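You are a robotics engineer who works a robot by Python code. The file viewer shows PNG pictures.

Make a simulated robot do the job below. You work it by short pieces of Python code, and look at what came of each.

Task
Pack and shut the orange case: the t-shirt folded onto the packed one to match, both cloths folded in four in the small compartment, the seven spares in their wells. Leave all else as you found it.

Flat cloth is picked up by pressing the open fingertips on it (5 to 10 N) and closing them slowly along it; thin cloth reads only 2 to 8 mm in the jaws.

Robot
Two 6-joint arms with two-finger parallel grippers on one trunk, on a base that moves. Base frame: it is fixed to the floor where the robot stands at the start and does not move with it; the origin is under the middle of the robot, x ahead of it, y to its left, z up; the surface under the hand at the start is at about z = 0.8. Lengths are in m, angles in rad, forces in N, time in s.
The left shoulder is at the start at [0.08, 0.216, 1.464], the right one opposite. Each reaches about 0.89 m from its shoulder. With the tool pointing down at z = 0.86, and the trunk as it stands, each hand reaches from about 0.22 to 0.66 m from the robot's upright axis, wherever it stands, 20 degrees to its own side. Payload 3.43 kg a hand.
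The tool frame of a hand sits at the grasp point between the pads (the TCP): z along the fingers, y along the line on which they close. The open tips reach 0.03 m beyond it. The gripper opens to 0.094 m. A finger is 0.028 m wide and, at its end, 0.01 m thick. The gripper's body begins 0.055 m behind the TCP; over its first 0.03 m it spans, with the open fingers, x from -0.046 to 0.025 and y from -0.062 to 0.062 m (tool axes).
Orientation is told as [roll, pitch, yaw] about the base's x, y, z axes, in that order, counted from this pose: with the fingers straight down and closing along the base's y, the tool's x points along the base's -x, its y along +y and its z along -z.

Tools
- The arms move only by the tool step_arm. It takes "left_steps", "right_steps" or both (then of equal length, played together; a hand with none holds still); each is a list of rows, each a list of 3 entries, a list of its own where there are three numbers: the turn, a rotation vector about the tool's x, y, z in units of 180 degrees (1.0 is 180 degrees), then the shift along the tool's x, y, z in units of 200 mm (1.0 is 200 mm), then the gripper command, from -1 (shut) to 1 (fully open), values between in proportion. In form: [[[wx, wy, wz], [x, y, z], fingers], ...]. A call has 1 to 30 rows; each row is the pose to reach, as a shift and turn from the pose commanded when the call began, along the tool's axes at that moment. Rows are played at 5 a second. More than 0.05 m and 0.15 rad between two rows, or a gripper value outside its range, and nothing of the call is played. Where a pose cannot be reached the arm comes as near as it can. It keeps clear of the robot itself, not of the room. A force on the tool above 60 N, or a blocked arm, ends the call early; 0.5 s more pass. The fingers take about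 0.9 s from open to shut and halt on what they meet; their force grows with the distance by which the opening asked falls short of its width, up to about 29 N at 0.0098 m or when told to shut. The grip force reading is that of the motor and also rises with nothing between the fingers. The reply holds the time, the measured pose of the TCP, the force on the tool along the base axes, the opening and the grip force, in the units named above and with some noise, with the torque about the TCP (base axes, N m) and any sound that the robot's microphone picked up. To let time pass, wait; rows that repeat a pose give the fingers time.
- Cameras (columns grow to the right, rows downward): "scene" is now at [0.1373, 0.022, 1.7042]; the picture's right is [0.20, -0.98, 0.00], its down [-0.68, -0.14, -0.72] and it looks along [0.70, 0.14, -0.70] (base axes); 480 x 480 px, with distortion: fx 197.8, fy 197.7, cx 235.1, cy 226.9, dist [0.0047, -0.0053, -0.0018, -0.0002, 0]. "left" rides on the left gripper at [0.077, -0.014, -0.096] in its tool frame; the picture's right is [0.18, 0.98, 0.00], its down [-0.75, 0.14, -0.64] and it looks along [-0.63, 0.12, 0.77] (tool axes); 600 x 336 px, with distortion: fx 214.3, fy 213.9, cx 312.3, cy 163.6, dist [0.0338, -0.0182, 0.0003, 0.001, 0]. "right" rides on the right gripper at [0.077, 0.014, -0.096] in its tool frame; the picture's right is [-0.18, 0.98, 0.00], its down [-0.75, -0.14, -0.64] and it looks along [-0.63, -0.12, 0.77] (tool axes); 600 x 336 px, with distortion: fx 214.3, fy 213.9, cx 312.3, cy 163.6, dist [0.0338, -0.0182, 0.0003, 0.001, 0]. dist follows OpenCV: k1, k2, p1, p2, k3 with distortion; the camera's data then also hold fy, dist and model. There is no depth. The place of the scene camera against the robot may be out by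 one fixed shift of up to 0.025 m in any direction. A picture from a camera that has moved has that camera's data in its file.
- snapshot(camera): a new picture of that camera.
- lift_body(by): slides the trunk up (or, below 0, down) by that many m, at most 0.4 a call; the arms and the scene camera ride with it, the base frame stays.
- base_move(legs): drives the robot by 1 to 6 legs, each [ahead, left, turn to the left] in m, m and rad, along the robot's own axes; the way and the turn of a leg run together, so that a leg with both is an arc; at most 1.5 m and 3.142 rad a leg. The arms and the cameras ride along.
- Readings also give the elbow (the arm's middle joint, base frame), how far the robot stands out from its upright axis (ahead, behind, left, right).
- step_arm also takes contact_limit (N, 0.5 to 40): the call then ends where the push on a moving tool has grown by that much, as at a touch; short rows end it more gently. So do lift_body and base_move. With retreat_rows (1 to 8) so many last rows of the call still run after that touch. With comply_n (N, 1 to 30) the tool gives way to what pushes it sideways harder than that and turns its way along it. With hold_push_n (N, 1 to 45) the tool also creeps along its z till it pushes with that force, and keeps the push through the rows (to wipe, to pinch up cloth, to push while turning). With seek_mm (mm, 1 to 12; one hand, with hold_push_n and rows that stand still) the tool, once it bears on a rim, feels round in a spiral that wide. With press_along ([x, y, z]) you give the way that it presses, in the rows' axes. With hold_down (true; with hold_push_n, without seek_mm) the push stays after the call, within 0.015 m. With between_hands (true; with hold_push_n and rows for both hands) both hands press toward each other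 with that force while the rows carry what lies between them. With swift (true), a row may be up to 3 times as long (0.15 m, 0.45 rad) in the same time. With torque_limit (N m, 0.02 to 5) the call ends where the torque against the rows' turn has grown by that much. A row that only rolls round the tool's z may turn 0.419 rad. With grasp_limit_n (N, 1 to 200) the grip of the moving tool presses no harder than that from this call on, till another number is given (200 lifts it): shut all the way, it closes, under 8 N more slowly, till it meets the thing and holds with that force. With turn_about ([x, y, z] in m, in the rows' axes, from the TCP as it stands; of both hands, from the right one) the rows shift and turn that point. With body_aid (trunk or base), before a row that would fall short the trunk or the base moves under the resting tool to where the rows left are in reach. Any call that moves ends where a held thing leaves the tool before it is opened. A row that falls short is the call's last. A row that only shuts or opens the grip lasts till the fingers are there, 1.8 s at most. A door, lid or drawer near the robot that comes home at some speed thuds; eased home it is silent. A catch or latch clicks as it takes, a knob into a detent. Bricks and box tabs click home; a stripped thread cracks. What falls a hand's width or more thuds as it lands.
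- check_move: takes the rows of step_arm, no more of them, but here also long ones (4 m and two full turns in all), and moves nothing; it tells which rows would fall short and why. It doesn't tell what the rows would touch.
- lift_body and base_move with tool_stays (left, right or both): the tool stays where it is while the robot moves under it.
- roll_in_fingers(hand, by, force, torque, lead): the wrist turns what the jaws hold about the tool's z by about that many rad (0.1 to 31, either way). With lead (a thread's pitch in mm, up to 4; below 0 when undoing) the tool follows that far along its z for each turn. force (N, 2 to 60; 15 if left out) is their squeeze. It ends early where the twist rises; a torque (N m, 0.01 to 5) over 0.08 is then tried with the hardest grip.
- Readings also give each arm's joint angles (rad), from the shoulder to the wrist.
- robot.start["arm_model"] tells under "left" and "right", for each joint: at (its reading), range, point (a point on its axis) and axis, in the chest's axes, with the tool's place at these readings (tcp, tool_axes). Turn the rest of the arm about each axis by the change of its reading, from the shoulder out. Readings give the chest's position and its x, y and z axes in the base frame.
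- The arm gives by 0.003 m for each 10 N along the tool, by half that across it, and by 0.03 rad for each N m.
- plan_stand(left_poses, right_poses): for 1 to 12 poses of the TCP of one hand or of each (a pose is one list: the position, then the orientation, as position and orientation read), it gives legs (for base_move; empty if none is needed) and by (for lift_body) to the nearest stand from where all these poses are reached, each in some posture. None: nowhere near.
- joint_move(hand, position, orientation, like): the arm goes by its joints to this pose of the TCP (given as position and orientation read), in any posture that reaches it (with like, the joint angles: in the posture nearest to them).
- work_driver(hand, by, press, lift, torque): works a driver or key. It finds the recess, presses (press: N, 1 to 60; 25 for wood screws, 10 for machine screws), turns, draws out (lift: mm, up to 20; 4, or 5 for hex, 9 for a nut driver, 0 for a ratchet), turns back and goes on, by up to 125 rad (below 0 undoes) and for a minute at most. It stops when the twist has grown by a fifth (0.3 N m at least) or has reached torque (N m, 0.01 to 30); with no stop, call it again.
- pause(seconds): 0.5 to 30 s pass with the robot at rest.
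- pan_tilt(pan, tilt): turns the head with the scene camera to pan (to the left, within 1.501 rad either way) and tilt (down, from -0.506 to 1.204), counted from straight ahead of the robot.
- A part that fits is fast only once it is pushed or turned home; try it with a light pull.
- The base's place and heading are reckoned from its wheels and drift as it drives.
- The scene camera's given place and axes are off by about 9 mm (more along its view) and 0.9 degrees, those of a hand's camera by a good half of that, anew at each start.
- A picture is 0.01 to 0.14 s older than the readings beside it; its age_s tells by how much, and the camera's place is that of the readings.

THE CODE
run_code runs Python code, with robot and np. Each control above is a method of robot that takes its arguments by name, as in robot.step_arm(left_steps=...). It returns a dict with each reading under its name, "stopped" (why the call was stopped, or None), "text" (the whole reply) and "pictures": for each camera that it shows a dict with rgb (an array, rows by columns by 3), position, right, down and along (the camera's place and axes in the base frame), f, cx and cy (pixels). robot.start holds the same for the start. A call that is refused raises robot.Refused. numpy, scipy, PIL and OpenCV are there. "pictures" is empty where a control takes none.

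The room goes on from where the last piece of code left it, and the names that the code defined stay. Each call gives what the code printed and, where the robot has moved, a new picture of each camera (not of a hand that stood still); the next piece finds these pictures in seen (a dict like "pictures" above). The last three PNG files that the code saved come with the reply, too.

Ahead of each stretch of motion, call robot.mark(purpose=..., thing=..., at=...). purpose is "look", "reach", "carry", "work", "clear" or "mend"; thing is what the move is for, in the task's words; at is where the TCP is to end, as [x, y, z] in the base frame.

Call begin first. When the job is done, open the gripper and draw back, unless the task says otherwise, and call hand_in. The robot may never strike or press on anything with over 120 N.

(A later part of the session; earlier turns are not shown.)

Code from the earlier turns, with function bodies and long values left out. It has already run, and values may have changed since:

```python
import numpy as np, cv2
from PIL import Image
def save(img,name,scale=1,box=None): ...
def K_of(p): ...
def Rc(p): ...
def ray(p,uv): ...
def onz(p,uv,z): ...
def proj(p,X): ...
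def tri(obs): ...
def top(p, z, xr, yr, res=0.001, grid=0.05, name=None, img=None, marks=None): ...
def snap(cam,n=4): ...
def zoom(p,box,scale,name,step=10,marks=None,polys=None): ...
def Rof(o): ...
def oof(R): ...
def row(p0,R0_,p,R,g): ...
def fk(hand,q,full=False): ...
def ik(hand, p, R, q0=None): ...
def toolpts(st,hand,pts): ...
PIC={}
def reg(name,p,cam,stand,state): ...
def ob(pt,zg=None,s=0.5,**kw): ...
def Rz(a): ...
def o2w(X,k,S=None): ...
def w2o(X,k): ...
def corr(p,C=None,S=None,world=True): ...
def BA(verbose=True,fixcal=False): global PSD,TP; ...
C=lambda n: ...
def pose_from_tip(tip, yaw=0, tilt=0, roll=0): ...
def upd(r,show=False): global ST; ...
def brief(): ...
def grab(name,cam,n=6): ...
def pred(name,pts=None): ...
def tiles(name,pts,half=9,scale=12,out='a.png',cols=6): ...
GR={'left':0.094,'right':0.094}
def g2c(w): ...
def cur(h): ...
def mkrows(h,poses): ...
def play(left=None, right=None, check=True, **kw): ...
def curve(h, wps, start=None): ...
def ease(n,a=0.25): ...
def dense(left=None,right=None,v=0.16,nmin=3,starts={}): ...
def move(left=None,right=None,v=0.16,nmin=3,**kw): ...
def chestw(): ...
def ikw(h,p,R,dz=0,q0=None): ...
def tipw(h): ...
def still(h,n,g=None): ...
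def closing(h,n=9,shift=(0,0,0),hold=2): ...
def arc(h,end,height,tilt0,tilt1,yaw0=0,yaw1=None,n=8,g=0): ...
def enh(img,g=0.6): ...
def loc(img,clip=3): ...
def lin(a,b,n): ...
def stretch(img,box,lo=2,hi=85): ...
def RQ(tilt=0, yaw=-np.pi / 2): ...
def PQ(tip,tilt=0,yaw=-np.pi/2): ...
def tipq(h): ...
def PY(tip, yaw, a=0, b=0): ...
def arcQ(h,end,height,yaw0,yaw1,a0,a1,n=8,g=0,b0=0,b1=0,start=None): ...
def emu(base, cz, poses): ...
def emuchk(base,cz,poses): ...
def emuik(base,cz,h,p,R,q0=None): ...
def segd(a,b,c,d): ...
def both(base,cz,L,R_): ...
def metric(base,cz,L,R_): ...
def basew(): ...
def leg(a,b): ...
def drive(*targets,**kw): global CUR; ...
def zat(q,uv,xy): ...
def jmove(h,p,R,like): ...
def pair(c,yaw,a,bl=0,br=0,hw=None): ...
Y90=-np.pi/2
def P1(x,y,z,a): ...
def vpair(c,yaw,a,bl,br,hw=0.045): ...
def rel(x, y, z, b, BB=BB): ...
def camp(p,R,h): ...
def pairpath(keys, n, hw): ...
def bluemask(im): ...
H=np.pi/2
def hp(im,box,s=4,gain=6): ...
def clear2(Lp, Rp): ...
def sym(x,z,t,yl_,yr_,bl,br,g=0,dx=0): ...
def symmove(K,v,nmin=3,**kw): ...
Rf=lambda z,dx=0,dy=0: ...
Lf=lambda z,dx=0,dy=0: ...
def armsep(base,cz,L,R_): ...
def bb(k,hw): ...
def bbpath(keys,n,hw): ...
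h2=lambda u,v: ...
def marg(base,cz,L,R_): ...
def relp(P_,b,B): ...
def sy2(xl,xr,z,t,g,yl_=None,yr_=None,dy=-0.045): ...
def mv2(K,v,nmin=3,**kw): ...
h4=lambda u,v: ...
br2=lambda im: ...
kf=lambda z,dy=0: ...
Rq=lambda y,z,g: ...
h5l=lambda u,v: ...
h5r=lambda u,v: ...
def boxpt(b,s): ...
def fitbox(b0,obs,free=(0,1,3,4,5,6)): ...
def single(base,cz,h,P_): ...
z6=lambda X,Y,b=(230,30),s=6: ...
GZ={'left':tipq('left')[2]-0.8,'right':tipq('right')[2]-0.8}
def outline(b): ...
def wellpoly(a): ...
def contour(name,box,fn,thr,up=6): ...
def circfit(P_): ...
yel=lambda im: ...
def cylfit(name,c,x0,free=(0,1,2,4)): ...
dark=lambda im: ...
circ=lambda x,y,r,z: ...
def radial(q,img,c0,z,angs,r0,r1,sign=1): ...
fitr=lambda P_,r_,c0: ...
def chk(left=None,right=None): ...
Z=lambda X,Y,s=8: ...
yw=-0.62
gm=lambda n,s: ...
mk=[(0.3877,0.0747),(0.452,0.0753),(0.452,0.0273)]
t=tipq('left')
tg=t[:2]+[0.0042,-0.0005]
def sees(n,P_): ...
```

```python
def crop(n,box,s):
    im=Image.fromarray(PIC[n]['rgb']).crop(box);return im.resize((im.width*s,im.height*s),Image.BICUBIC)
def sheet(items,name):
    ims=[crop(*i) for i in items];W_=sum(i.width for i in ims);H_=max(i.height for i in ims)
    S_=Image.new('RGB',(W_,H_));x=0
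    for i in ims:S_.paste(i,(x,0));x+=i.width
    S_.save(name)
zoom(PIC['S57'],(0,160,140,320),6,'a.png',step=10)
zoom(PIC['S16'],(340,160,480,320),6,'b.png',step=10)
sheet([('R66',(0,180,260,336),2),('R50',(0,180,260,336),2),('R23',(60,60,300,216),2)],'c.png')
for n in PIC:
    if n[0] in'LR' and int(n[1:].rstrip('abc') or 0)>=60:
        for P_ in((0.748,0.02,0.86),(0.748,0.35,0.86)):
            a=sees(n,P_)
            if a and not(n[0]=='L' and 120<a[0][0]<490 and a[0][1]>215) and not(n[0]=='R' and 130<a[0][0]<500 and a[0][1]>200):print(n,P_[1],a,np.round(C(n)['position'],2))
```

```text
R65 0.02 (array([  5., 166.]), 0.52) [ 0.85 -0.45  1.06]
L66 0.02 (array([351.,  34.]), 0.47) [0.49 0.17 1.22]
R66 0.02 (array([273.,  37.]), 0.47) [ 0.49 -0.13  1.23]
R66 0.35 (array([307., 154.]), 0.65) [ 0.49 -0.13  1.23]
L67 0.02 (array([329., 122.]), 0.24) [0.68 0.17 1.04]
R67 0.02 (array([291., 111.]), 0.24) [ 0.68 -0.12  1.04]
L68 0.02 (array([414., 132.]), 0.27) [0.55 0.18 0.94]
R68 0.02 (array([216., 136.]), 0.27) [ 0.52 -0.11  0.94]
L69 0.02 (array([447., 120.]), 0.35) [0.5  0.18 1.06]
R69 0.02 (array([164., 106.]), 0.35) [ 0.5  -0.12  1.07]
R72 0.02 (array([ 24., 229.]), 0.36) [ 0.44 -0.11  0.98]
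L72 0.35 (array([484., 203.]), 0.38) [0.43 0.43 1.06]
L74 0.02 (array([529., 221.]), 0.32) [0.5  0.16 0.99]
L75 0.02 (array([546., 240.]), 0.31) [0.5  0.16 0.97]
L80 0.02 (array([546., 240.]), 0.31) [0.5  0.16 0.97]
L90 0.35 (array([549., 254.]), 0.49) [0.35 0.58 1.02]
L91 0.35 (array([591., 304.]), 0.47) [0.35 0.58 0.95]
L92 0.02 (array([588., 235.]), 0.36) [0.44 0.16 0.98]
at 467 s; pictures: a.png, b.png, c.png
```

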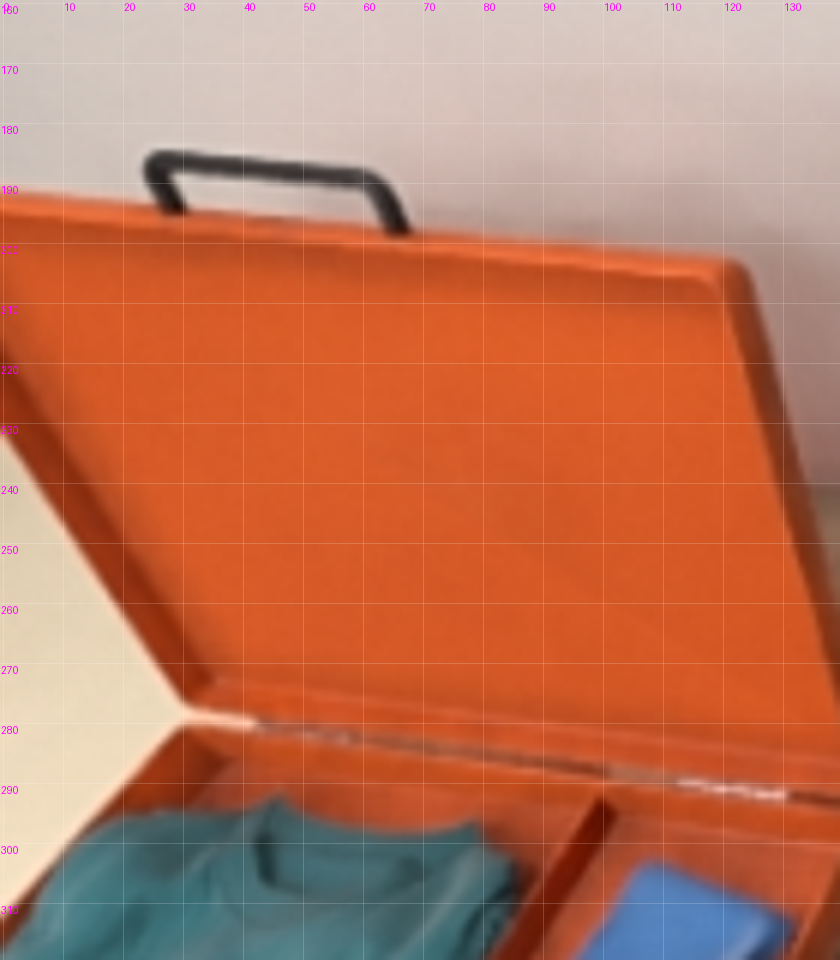

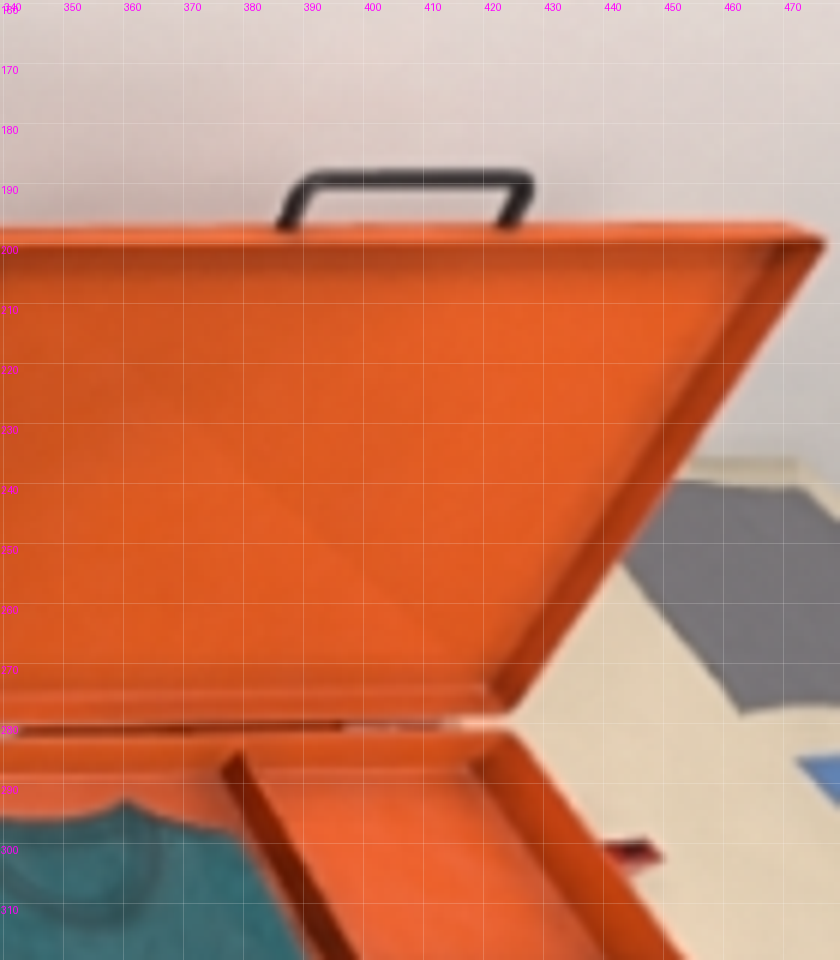

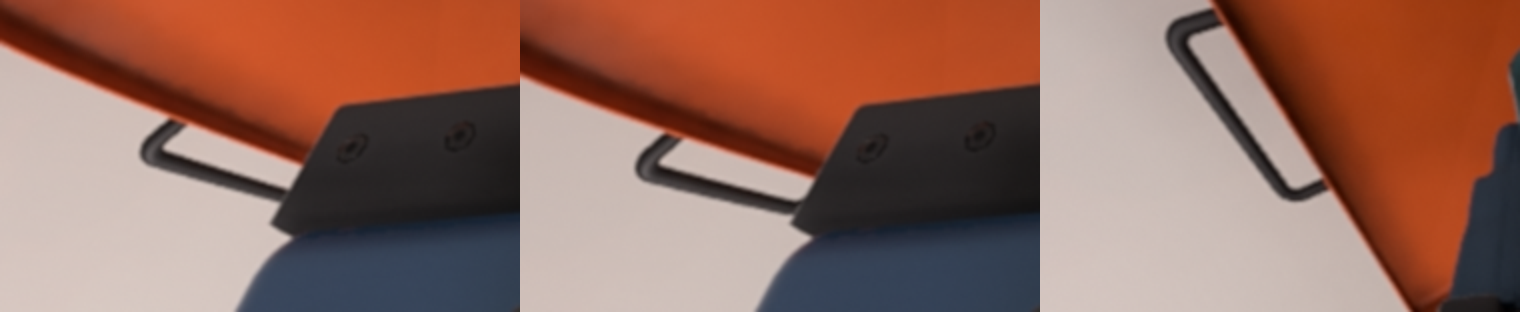

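```python
def sheet2(items,name,cols=3):
    ims=[]
    for n,box,s in items:
        zoom(PIC[n],box,s,'/tmp/_t.png',step=10);ims.append(Image.open('/tmp/_t.png').copy())
    w_=max(i.width for i in ims);h_=max(i.height for i in ims);rows=-(-len(ims)//cols)
    S_=Image.new('RGB',(w_*cols,h_*rows))
    for k,i in enumerate(ims):S_.paste(i,((k%cols)*w_,(k//cols)*h_))
    S_.save(name)
sheet2([('L80',(500,200,600,280),5),('L68',(370,80,470,180),5),('R68',(170,80,270,180),5),('L67',(285,70,385,170),5),('R67',(240,60,340,160),5),('L66',(300,0,400,80),5)],'a.png')
sheet2([('L90',(500,220,600,300),6),('L72',(440,160,540,250),6)],'b.png',2)
sheet2([('R66',(60,225,160,300),6),('R50',(50,235,150,300),6)],'c.png',2)
```

```text
at 467 s; pictures: b.png, _t.png, c.png
```

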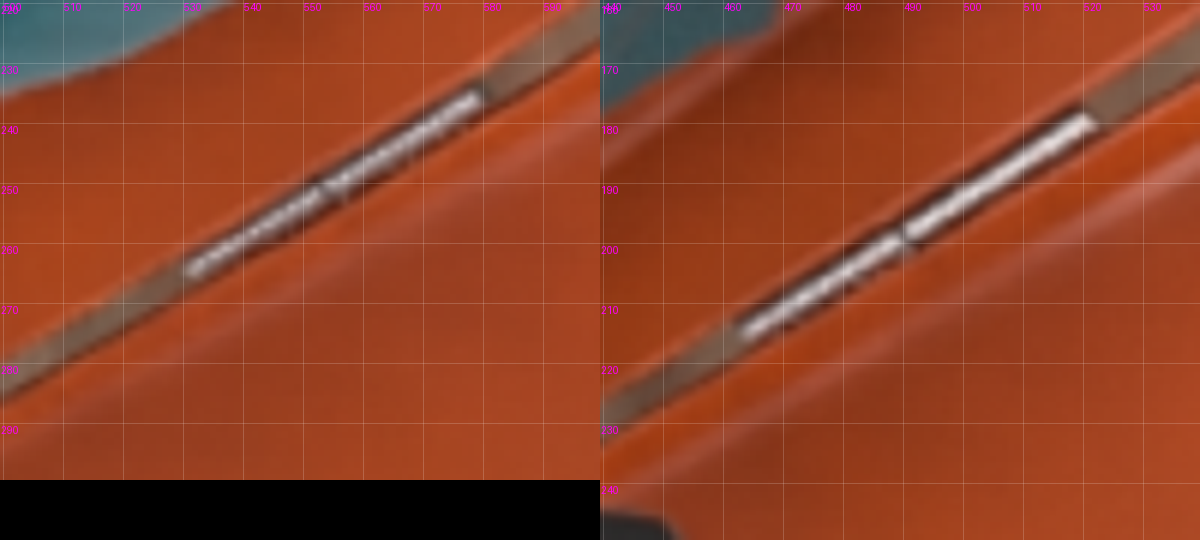

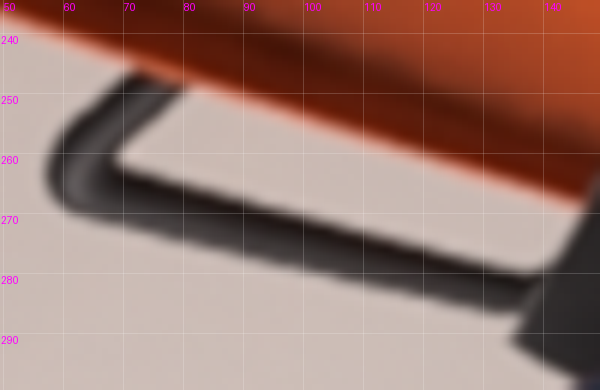

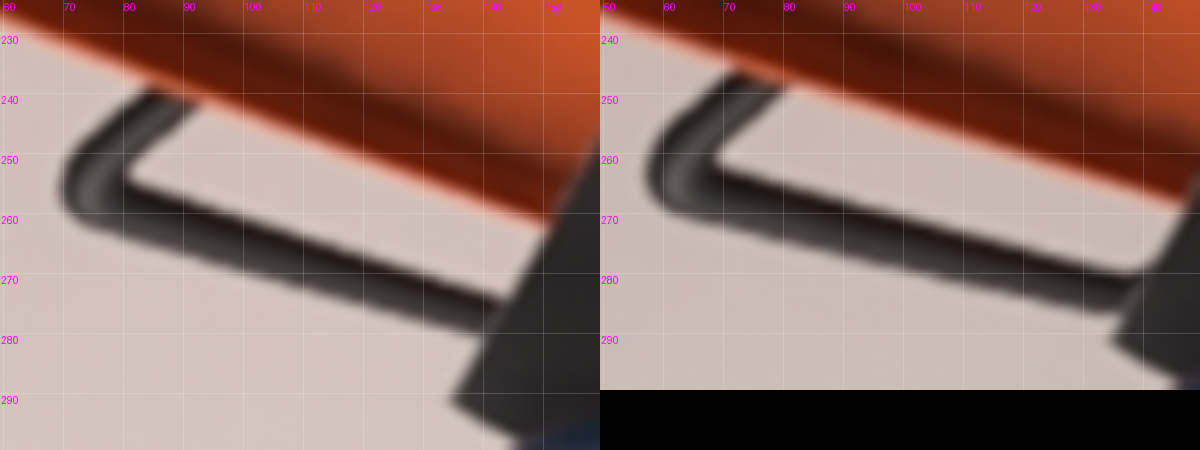

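View /tmp/a.png

```text
The path /tmp/a.png does not exist. Please provide a valid path.
```

```python
Image.open('a.png').save('d.png')
```

```text
at 467 s; pictures: d.png
```

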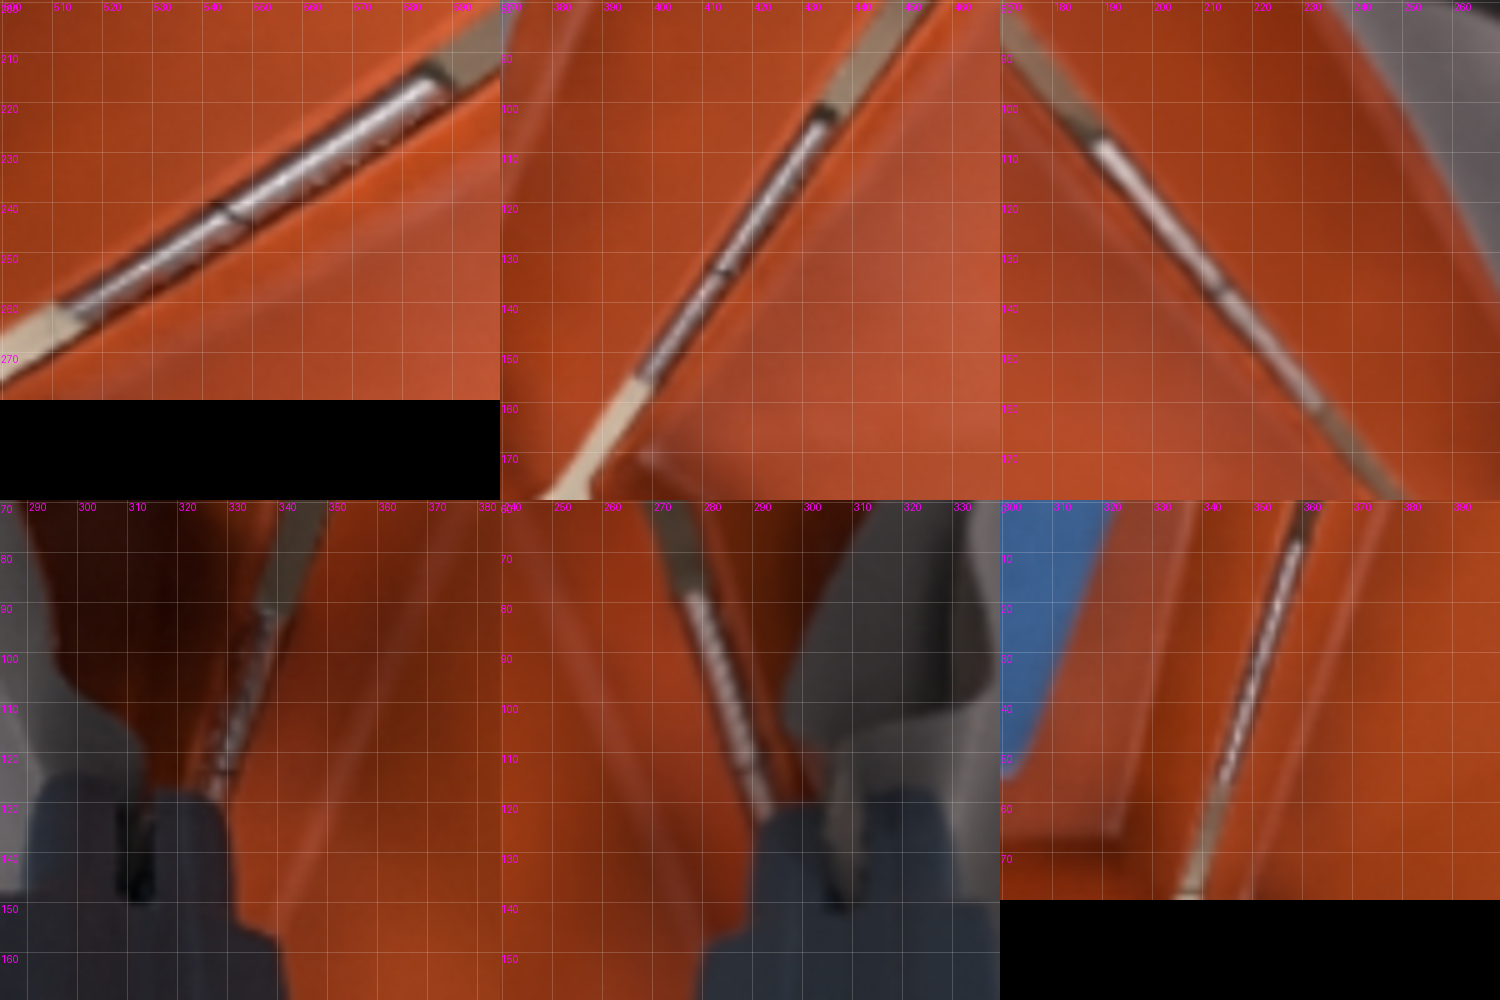

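```python
T=lambda **k:tri([(C(n),np.array(uv,float)) for n,uv in k.items()])
hR=T(L80=(545.9,242.5),L68=(413.7,133.9),R68=(213.9,137.1),L67=(329.1,123.7),R67=(289.1,113.5));print(hR)
print(T(L80=(545.9,242.5),L68=(413.7,133.9),L67=(329.1,123.7)))
print(T(L80=(545.9,242.5),L68=(413.7,133.9),L67=(329.1,123.7),S97=(230.2,284.5)))
hL=T(L90=(554.5,251.2),L72=(490.2,199),S97=(160.3,285));print(hL)
print(onz(C('L90'),(554.5,251.2),hR[0][2]),onz(C('L72'),(490.2,199),hR[0][2]),onz(C('S97'),(160.3,285),hR[0][2]),onz(C('S97'),(230.2,284.5),hR[0][2]))
print('handle R',T(R66=(74,257.5),R50=(62,265),S97=(203.8,198.5),S57=(61.7,189)))
print('handle L',T(R50=(138,283.5),S97=(167,198.5),S57=(24.5,186.2)))
print('lid top rim R',T(S97=(255,208.7),S57=(119.5,206)),'L',onz(C('S97'),(115.7,209),1.25))
```

```text
(array([0.7483, 0.0194, 0.8623]), [array([1.5, 0.2]), array([ 1.4, -0.1]), array([-0.1, -0.4]), array([0.2, 0.1]), array([ 1.6, -1.5])])
(array([0.7484, 0.0184, 0.8612]), [array([-0.3, -0.2]), array([ 0.3, -0.1]), array([-0.1,  0.2])])
(array([0.7473, 0.0204, 0.8625]), [array([ 1.6, -0.2]), array([ 1.3, -0.2]), array([-0.4, -0.4]), array([0.4, 0.3])])
(array([0.744 , 0.3606, 0.8627]), [array([0.2, 0.4]), array([ 0.6, -0.4]), array([0.1, 0.1])])
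[0.7436 0.361  0.8623] [0.7447 0.3596 0.8623] [0.7447 0.3616 0.8623] [0.7488 0.0223 0.8623]
handle R (array([0.878 , 0.1236, 1.2864]), [array([-1.5, -0.5]), array([-1.8, -0. ]), array([-0.6,  0. ]), array([-0.3,  0.4])])
handle L (array([0.8792, 0.2599, 1.2851]), [array([1.5, 0.4]), array([ 0.3, -0.2]), array([ 0.5, -0.1])])
lid top rim R (array([ 0.8599, -0.0749,  1.2542]), [array([-0. , -0.2]), array([0. , 0.3])]) L [0.8555 0.46   1.25  ]
at 467 s; pictures: none, as the robot has not moved
```

```python
HG=np.array([0.7463,0.19,0.862]);hy=0.0117;RH=0.444;A0=np.radians(107.3);A1=np.radians(1.6)
def barp(A,dy=0.0,R_=None):
    R_=RH if R_ is None else R_
    return HG+Rz(hy)@np.array([-R_*np.cos(A),dy,R_*np.sin(A)])
def lidpose(A,phi,yaw=Y90,d=0.016,dy=0.0,R_=None):
    p,R=PY([0,0,0],yaw+hy,-phi if yaw<0 else phi)
    return barp(A,dy,R_)+(d-0.0305)*R[:,2],R
print(barp(A0),barp(A1))
res=[]
import itertools,time
t0=time.time()
for bx,by,cz in itertools.product((0.13,0.05,0.0,-0.05,-0.1),(0.015,),(1.5,1.42)):
    for yaw in(Y90,H):
        for p0,p1 in((45,0),(60,0),(45,25),(60,25),(75,25)):
            M=np.array([single(np.array([bx,by,0.011]),cz,'left',lidpose(A,np.radians(p1+(p0-p1)*(A-A1)/(A0-A1)),yaw)) for A in np.linspace(A0,A1,6)])
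            m=M.min(0)
            if m[0]>-0.002:print(bx,cz,round(yaw,1),p0,p1,np.round(m,2))
print(time.time()-t0)
```

```text
[0.8783 0.1915 1.2859] [0.3025 0.1848 0.8744]
0.0 1.5 -1.6 45 25 [-0.    0.85 -2.01 -0.36 -1.51 -2.54]
0.0 1.5 -1.6 60 25 [-0.    1.08 -1.81 -0.36 -1.5  -2.56]
0.0 1.5 1.6 45 25 [-0.    0.85 -2.01 -0.36 -2.   -2.54]
0.0 1.5 1.6 60 25 [-0.    1.08 -1.81 -0.36 -2.   -2.56]
-0.05 1.5 -1.6 60 25 [-0.    0.62 -1.74 -0.27 -1.5  -2.43]
-0.05 1.5 -1.6 75 25 [-0.    0.76 -1.54 -0.27 -1.49 -2.45]
-0.05 1.5 1.6 60 25 [-0.    0.62 -1.74 -0.27 -1.89 -2.43]
-0.05 1.5 1.6 75 25 [-0.    0.76 -1.54 -0.27 -1.89 -2.45]
-0.05 1.42 -1.6 75 25 [-0.    0.9  -1.87 -0.27 -1.51 -2.57]
-0.05 1.42 1.6 75 25 [-0.    0.9  -1.87 -0.27 -1.85 -2.57]
7.7626307010650635
at 467 s; pictures: none, as the robot has not moved
```

```python
def arc(p0,p1,yaw=Y90,n=10,dy=0.0):
    return [lidpose(A,np.radians(p1+(p0-p1)*(A-A1)/(A0-A1)),yaw,dy=dy) for A in np.linspace(A0,A1,n)]
for bx,by,hd in((0.0,0.015,0.011),(-0.03,0.015,0.011),(-0.06,0.015,0.011),(0.0,-0.08,0.011),(0.02,-0.15,0.011),(0.0,0.015,-0.3)):
    for p0,p1 in((60,10),(60,25),(65,40)):
        base=np.array([bx,by,hd]);P_=arc(p0,p1)
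        m=np.array([single(base,1.5,'left',x) for x in P_[::3]]).min(0)
        print(base,p0,p1,np.round(m,2),emuchk(base,1.5,{'left':[PY([bx+0.36,by+0.1,0.98],Y90+hd)]+P_})[:130])
```

```text
[0.    0.015 0.011] 60 10 [-0.    1.08 -1.85 -0.26 -1.5  -2.52] every row is in reach
[0.    0.015 0.011] 60 25 [-0.    1.08 -1.75 -0.36 -1.5  -2.55] every row is in reach
[0.    0.015 0.011] 65 40 [-0.    1.12 -1.55 -0.53 -1.49 -2.54] every row is in reach
[-0.03   0.015  0.011] 60 10 [-0.    0.85 -1.86 -0.22 -1.5  -2.44] every row is in reach
[-0.03   0.015  0.011] 60 25 [-0.    0.85 -1.7  -0.3  -1.5  -2.48] every row is in reach
[-0.03   0.015  0.011] 65 40 [-0.    0.9  -1.51 -0.41 -1.49 -2.48] every row is in reach
[-0.06   0.015  0.011] 60 10 [-0.    0.43 -1.85 -0.2  -1.5  -2.36] every row is in reach
[-0.06   0.015  0.011] 60 25 [-0.    0.43 -1.65 -0.25 -1.5  -2.41] every row is in reach
[-0.06   0.015  0.011] 65 40 [-0.    0.55 -1.47 -0.33 -1.49 -2.42] every row is in reach
[ 0.    -0.08   0.011] 60 10 [-0.    1.08 -1.85  0.08 -1.82 -2.52] every row is in reach
[ 0.    -0.08   0.011] 60 25 [-0.    1.08 -1.75  0.08 -1.97 -2.55] left hand would fall short: row 9, 10, 11 (row 9: the arm would meet the robot's body; short by 0.004 m and 0.0 rad; no clear post
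[ 0.    -0.08   0.011] 65 40 [-0.    1.12 -1.55  0.08 -2.4  -2.54] left hand would fall short: row 9, 10, 11 (row 9: the arm would meet the robot's body; short by 0.08 m and 0.035 rad; no clear pos
[ 0.02  -0.15   0.011] 60 10 [-0.    1.14 -1.89  0.19 -2.19 -2.5 ] left hand would fall short: row 9, 10, 11 (row 9: the arm would meet the robot's body; short by 0.041 m and 0.052 rad; no clear po
[ 0.02  -0.15   0.011] 60 25 [-0.    1.14 -1.77  0.19 -2.48 -2.52] left hand would fall short: row 8, 9, 10, 11 (row 8: the arm would meet the robot's body; short by 0.01 m and 0.0 rad; no clear po
[ 0.02  -0.15   0.011] 65 40 [-0.    1.18 -1.58  0.2  -2.94 -2.51] left hand would fall short: row 8, 9, 10, 11 (row 8: the arm would meet the robot's body; short by 0.061 m and 0.017 rad; no clear
[ 0.     0.015 -0.3  ] 60 10 [-0.03  1.45 -1.96  0.2  -1.55 -2.57] left hand would fall short: row 6, 7, 8, 9, 10 (row 6: joint 5 at its end (1 is at the shoulder); short by 0.033 m and 0.052 rad; 
[ 0.     0.015 -0.3  ] 60 25 [-0.04  1.45 -1.84  0.11 -1.55 -2.57] left hand would fall short: row 6, 7, 8, 9, 10, 11 (row 6: joint 3 at its end (1 is at the shoulder); short by 0.024 m and 0.017 r
[ 0.     0.015 -0.3  ] 65 40 [-0.02  1.48 -1.63 -0.28 -1.55 -2.57] left hand would fall short: row 6, 7, 8, 9, 10 (row 6: joint 3 at its end (1 is at the shoulder); short by 0.04 m and 0.017 rad; a
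at 467 s; pictures: scene
```

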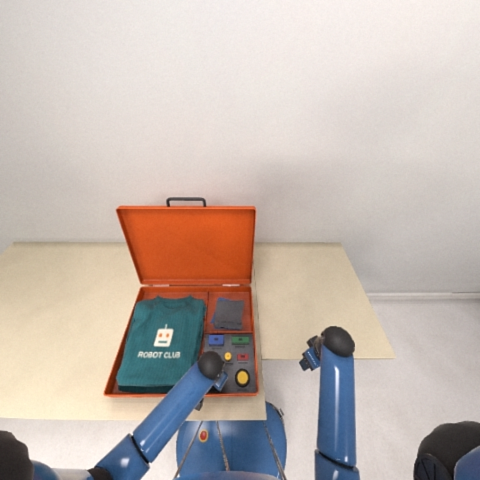

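```python
t=tipq('left')
L0=[(*PY(t,yw),0.0615)]*3
GR['left']=0.0615
W_=[(*PY(t+[0,0,0.035],yw),0.0615),(*PY([0.40,0.08,0.91],yw-0.05),0.0615),(*PY([0.49,0.14,1.0],-1.1,-0.08),0.056),(*PY([0.60,0.19,1.10],Y90,-0.3),0.05)]
Ld=L0+dense(left=W_,v=0.17)['left']
GR['left']=0.0
print(np.round([p+0.0305*R[:,2] for p,R,g in Ld],3)[:9])
robot.mark(purpose='clear',thing='last spare wheel',at=[float(x) for x in Ld[-1][0]])
r=play(left=Ld);brief()
grab('L98','left',n=12);grab('S98','scene',n=16);grab('R98','right',n=8)
zoom(PIC['S98'],(95,275,275,410),6,'a.png',step=0)
zoom(PIC['L98'],(0,0,600,336),2,'b.png',step=0)
```

```text
[[0.389 0.074 0.823]
 [0.389 0.074 0.823]
 [0.389 0.074 0.823]
 [0.389 0.074 0.834]
 [0.389 0.074 0.856]
 [0.394 0.077 0.89 ]
 [0.405 0.083 0.921]
 [0.426 0.097 0.946]
 [0.452 0.116 0.969]]
left [0.5888 0.1958 1.1282] [ 0.293  0.002 -1.55 ] F [-0.4, -1.1, -0.1] gap 0.0493 0.2 el [0.269, 0.219, 1.141]
right [ 0.4264 -0.2593  0.9778] [0.004 0.    0.421] F [0.4, 0.3, -2.1] gap 0.0615 0.0 el [0.119, -0.18, 1.151]
t 470.8 base [0.1328, 0.0097, 0.033] chest [0.1338, 0.0064, 1.4998]
at 471 s; pictures: scene, left, a.png, b.png
```

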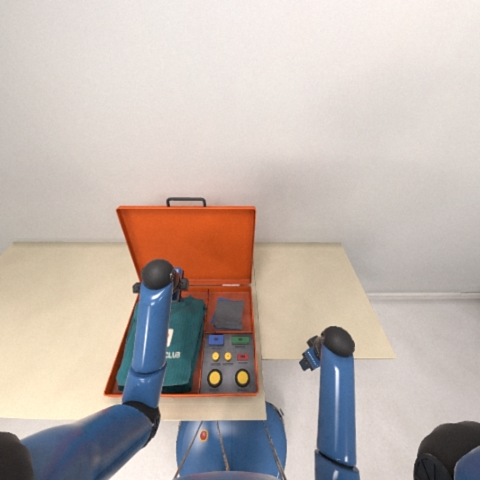

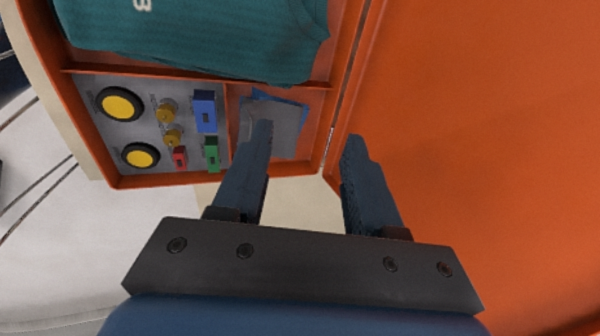

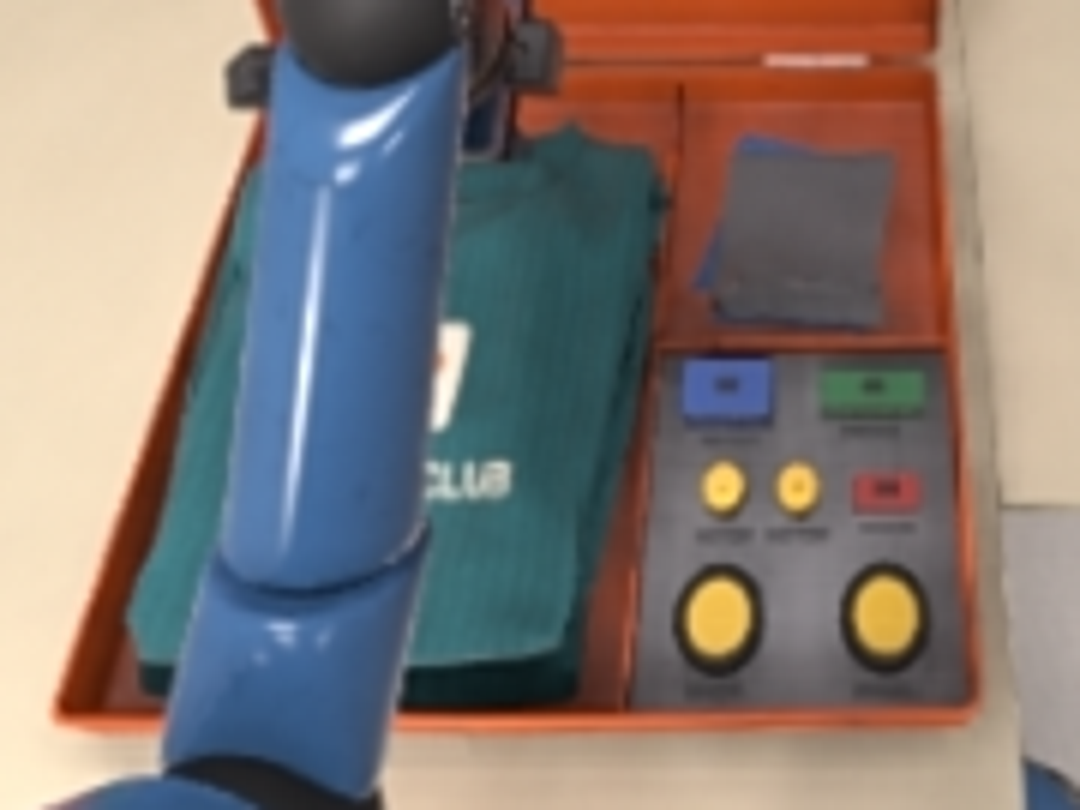

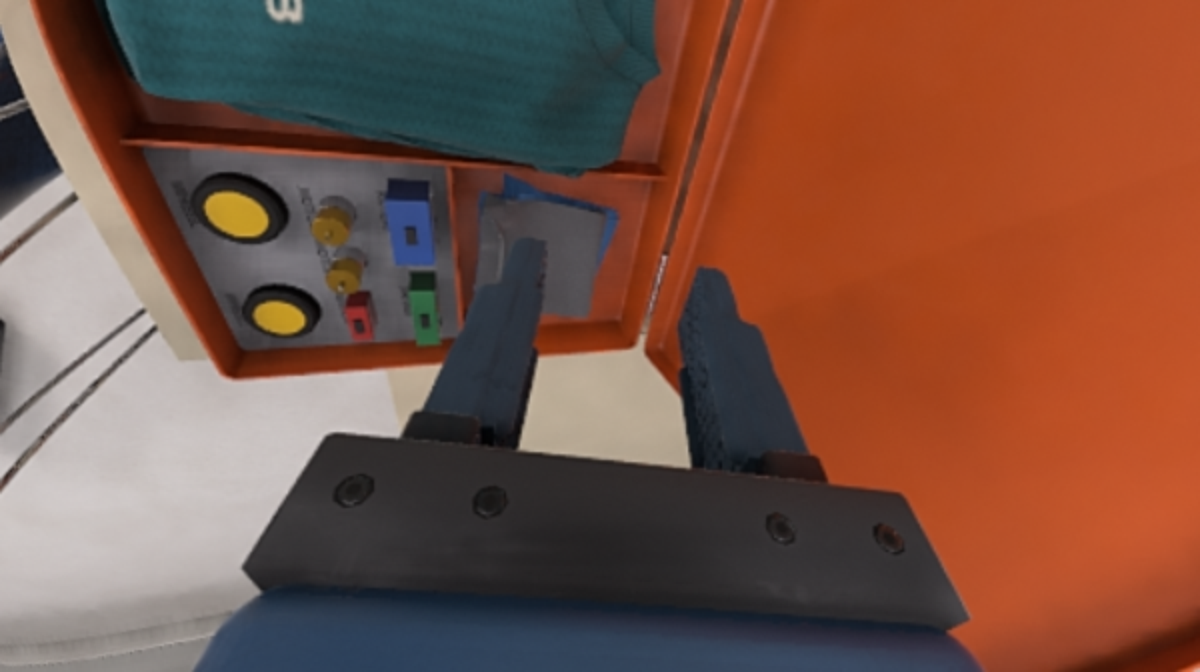

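```python
print([n for n in PIC if n[0]=='S'][-8:])
top(C('S80'),0.85,(0.30,0.78),(-0.11,0.49),0.0006,0.05,'a.png',img=PIC['S80']['rgb'])
top(C('S0'),0.825,(0.30,0.78),(-0.11,0.49),0.0006,0.05,'b.png',img=PIC['S0']['rgb'])
top(C('S66'),0.85,(0.30,0.78),(-0.11,0.49),0.0006,0.05,'c.png',img=PIC['S66']['rgb'])
```

```text
['S66', 'S67', 'S68', 'S69', 'S70', 'S80', 'S97', 'S98']
at 471 s; pictures: a.png, b.png, c.png
```

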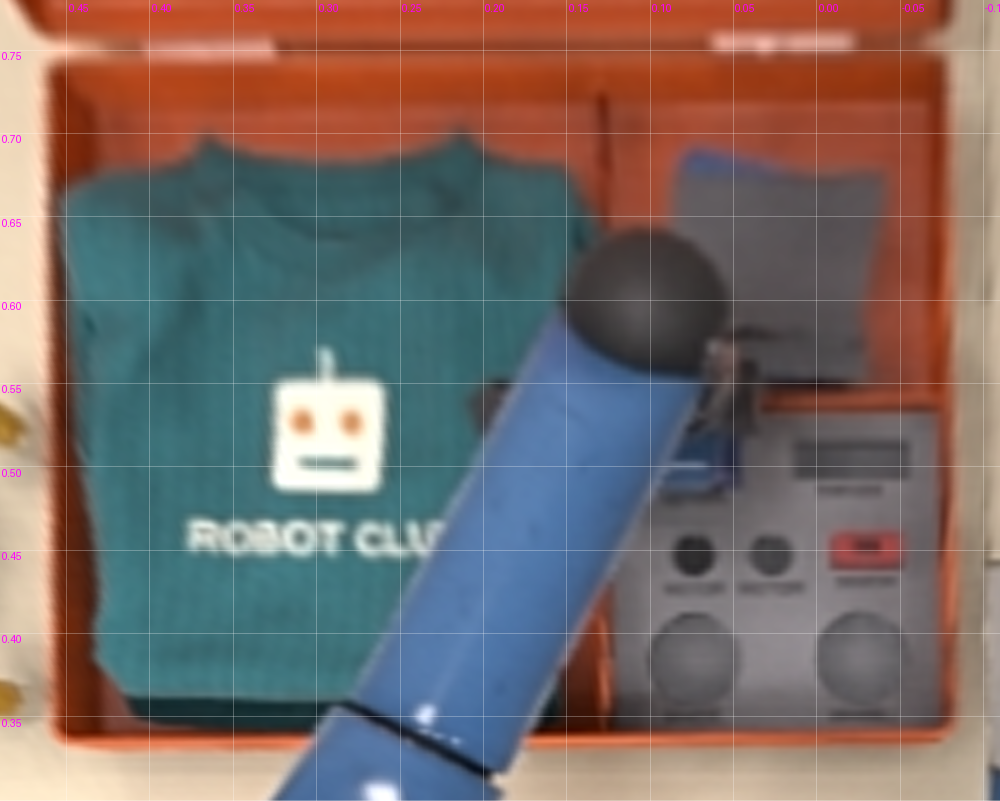

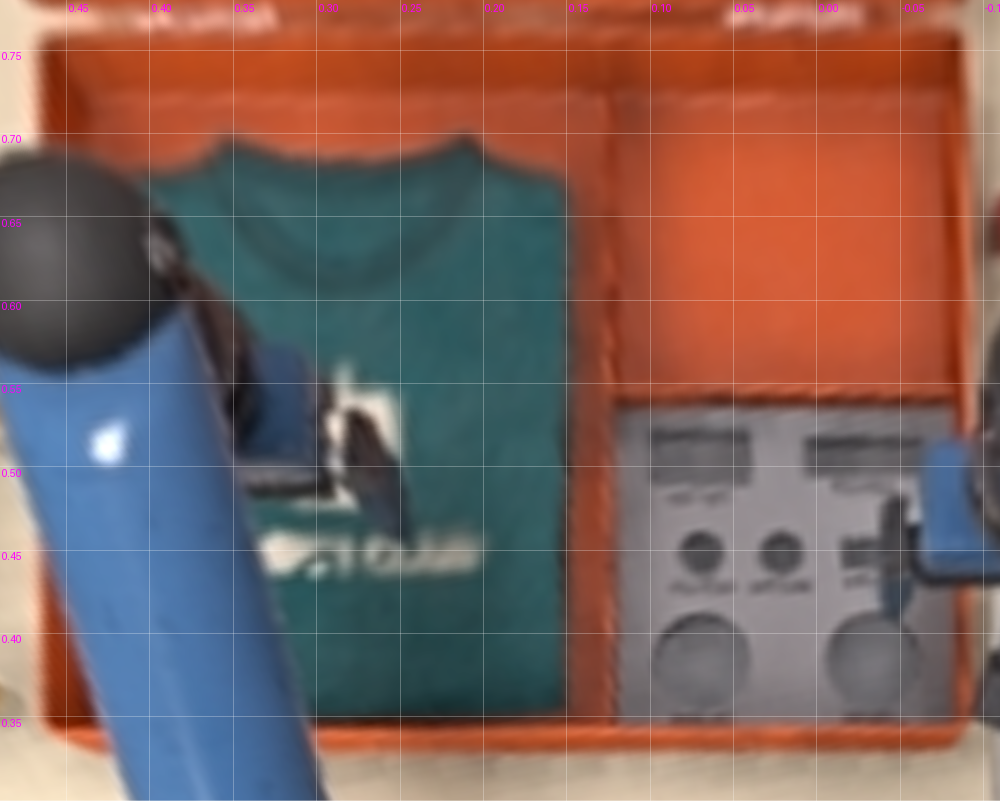

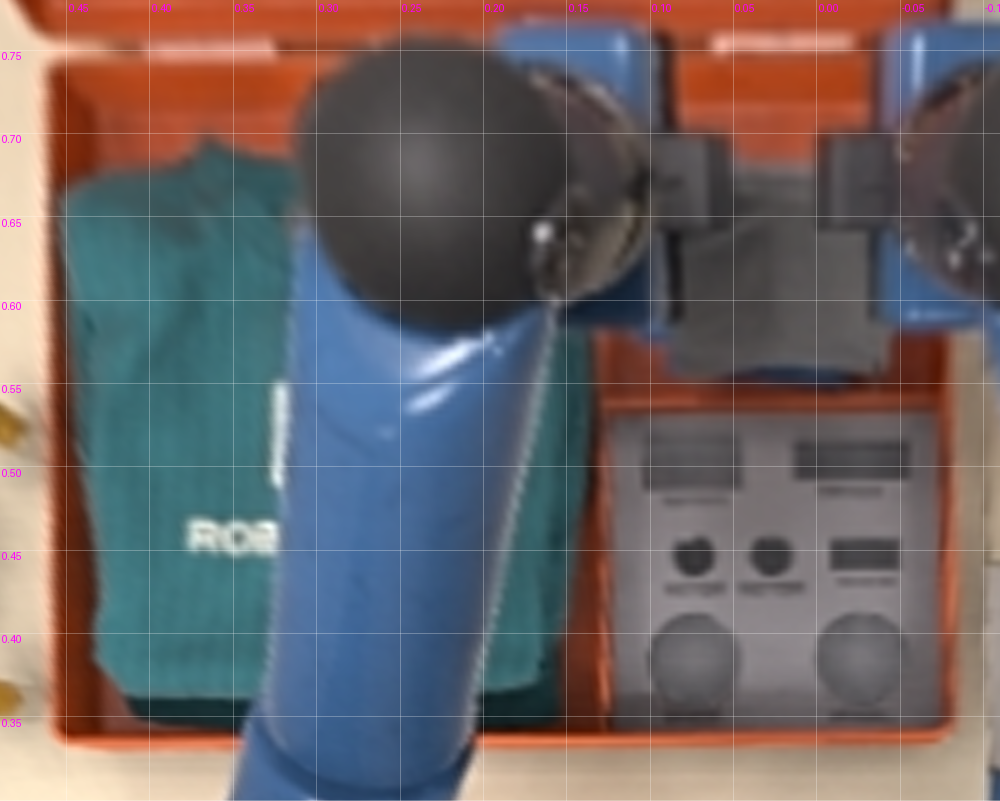

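```python
zoom(gm('L86',170.),(330,140,510,240),6,'a.png',step=0)
zoom(gm('L90',170.),(400,150,600,260),5,'b.png',step=0)
zoom(gm('L72',170.),(150,0,600,230),3,'c.png',step=0)
```

```text
at 471 s; pictures: a.png, b.png, c.png
```

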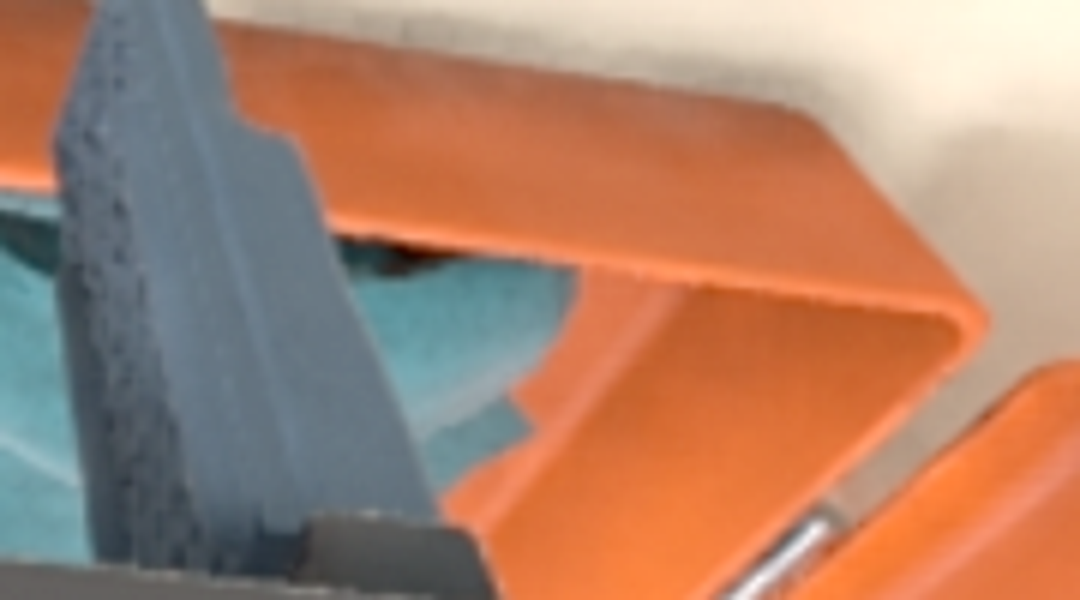

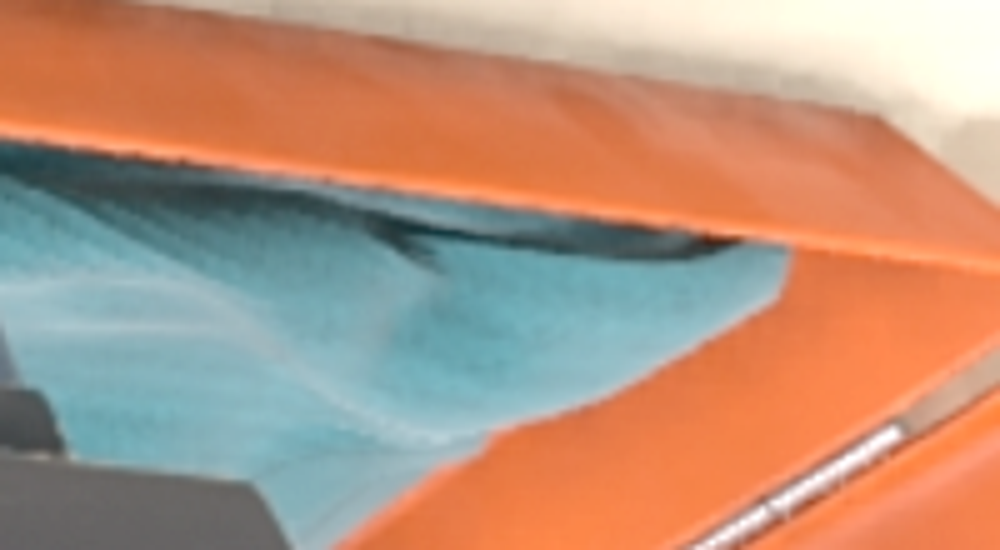

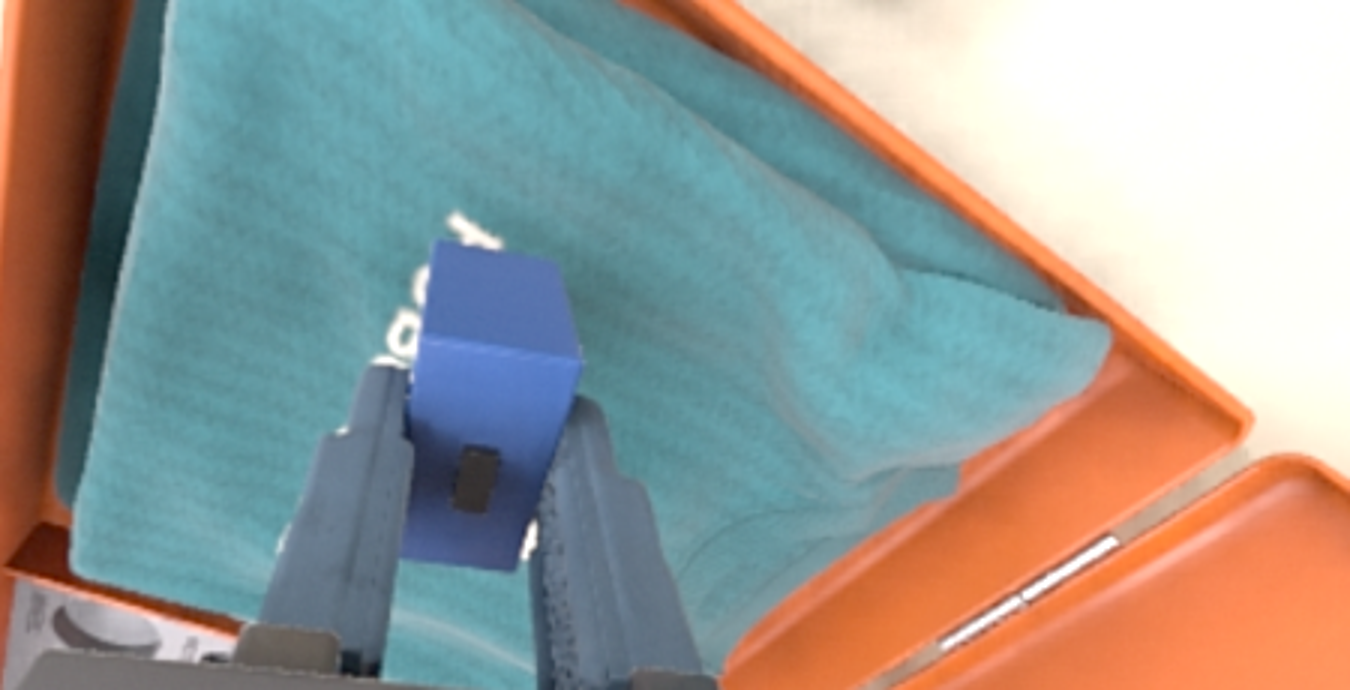

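```python
b0=basew()
robot.mark(purpose='reach',thing="the lid's handle",at=[float(x) for x in lidpose(A0,np.radians(60),d=-0.04)[0]])
r=drive((-0.003,b0[1]-0.0015,b0[2]));brief()
print(tipq('left'),tipq('right'))
pre=lidpose(A0,np.radians(60),d=-0.04)
Ld=dense(left=[(*PY([0.66,0.19,1.27],Y90,-0.75),0.042),(*lidpose(A0,np.radians(60),d=-0.085),0.036),(*pre,0.034)],v=0.18)['left']
print(np.round([p+0.0305*R[:,2] for p,R,g in Ld],3))
print(chk(Ld+[(*lidpose(A0,np.radians(60),d=0.02),0.034)]))
```

```text
base now [-0.0056  0.0077  0.0112] stand 13
left [0.4511 0.1915 1.1288] [ 0.295  0.002 -1.55 ] F [-1.8, -0.6, 0.1] gap 0.0493 0.0 el [0.132, 0.215, 1.141]
right [ 0.2889 -0.2635  0.9782] [0.004 0.    0.421] F [2.1, -0.4, -2.4] gap 0.0615 0.0 el [-0.017, -0.184, 1.151]
t 472.7 base [-0.0043, -0.0005, 0.033] chest [-0.0043, 0.0022, 1.4998]
[0.4627 0.1897 1.0996] [ 0.2817 -0.2616  0.9477]
[[0.471 0.19  1.11 ]
 [0.487 0.19  1.129]
 [0.512 0.19  1.156]
 [0.542 0.19  1.185]
 [0.573 0.19  1.212]
 [0.606 0.19  1.236]
 [0.639 0.19  1.258]
 [0.674 0.19  1.278]
 [0.711 0.19  1.298]
 [0.751 0.19  1.315]
 [0.789 0.191 1.326]
 [0.818 0.191 1.325]
 [0.836 0.191 1.313]
 [0.844 0.191 1.306]]
every row is in reach
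at 473 s; pictures: scene, right, left
```

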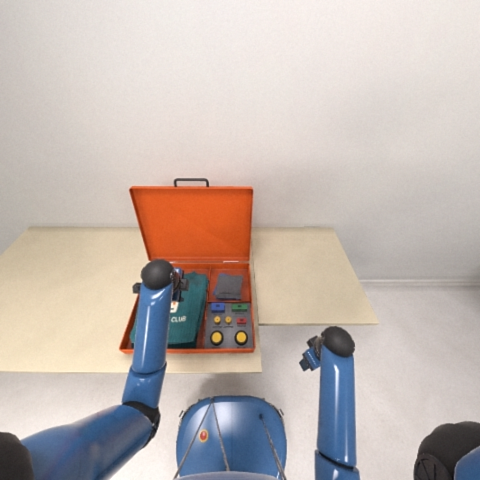

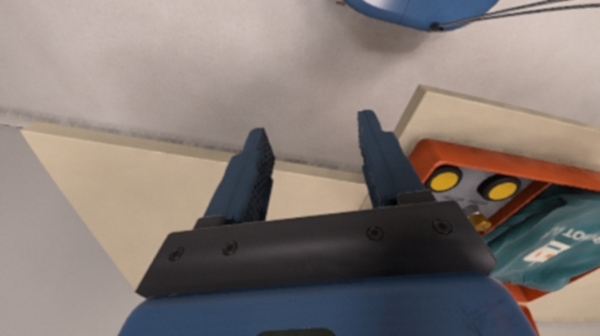

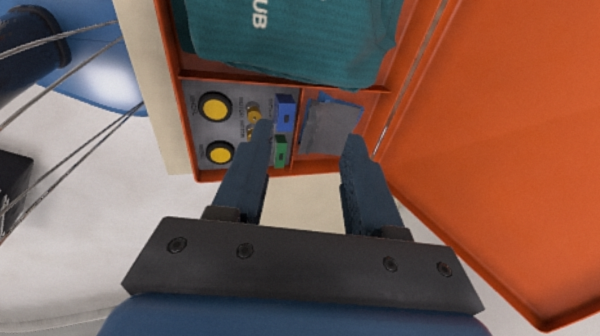

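```python
grab('L99','left',n=12);grab('S99','scene',n=12)
def hub(n,P_,rad=24):
    u,v=proj(C(n),np.array([P_]))[0];box=(int(u-rad),int(v-rad),int(u+rad),int(v+rad))
    c_=contour(n,box,lambda im:np.minimum(im[...,0],im[...,1])-im[...,2],60);return circfit(onz(C(n),c_,P_[2]))
for n in('L98','L99'):print(n,hub(n,(0.388,0.075,0.8335)),hub(n,(0.389,-0.028,0.8335)))
robot.mark(purpose='reach',thing="the lid's handle",at=[float(x) for x in pre[0]])
r=play(left=Ld+[Ld[-1]]);brief();print(tipq('left'))
grab('L100','left',n=12);grab('S100','scene',n=12)
bar=np.array([barp(A0,dy) for dy in np.linspace(-0.068,0.068,10)])
zoom(PIC['L100'],(0,0,600,336),2,'a.png',step=0,polys=[proj(C('L100'),bar)])
```

```text
L98 (array([0.3865, 0.0748]), np.float64(0.018810899899787646), np.float64(0.00015879349534939687)) (array([ 0.3877, -0.0285]), np.float64(0.018726546915262987), np.float64(0.00026396827326548034))
L99 (array([0.3864, 0.0756]), np.float64(0.01849176003769599), np.float64(0.0001795951947081261)) (array([ 0.3871, -0.0278]), np.float64(0.01889878763532723), np.float64(0.00019420589715805022))
left [0.8169 0.2009 1.3204] [ 1.047 -0.002 -1.536] F [-1.5, -0.5, -1.3] gap 0.0333 0.1 el [0.357, 0.208, 1.274]
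right [ 0.2909 -0.2635  0.9778] [0.004 0.002 0.421] F [0.5, -1.2, -1.7] gap 0.0615 0.0 el [-0.017, -0.184, 1.151]
t 476.2 base [-0.0038, -0.0004, 0.033] chest [-0.0016, 0.0023, 1.4998]
[0.8462 0.1914 1.3051]
at 476 s; pictures: scene, left, a.png
```

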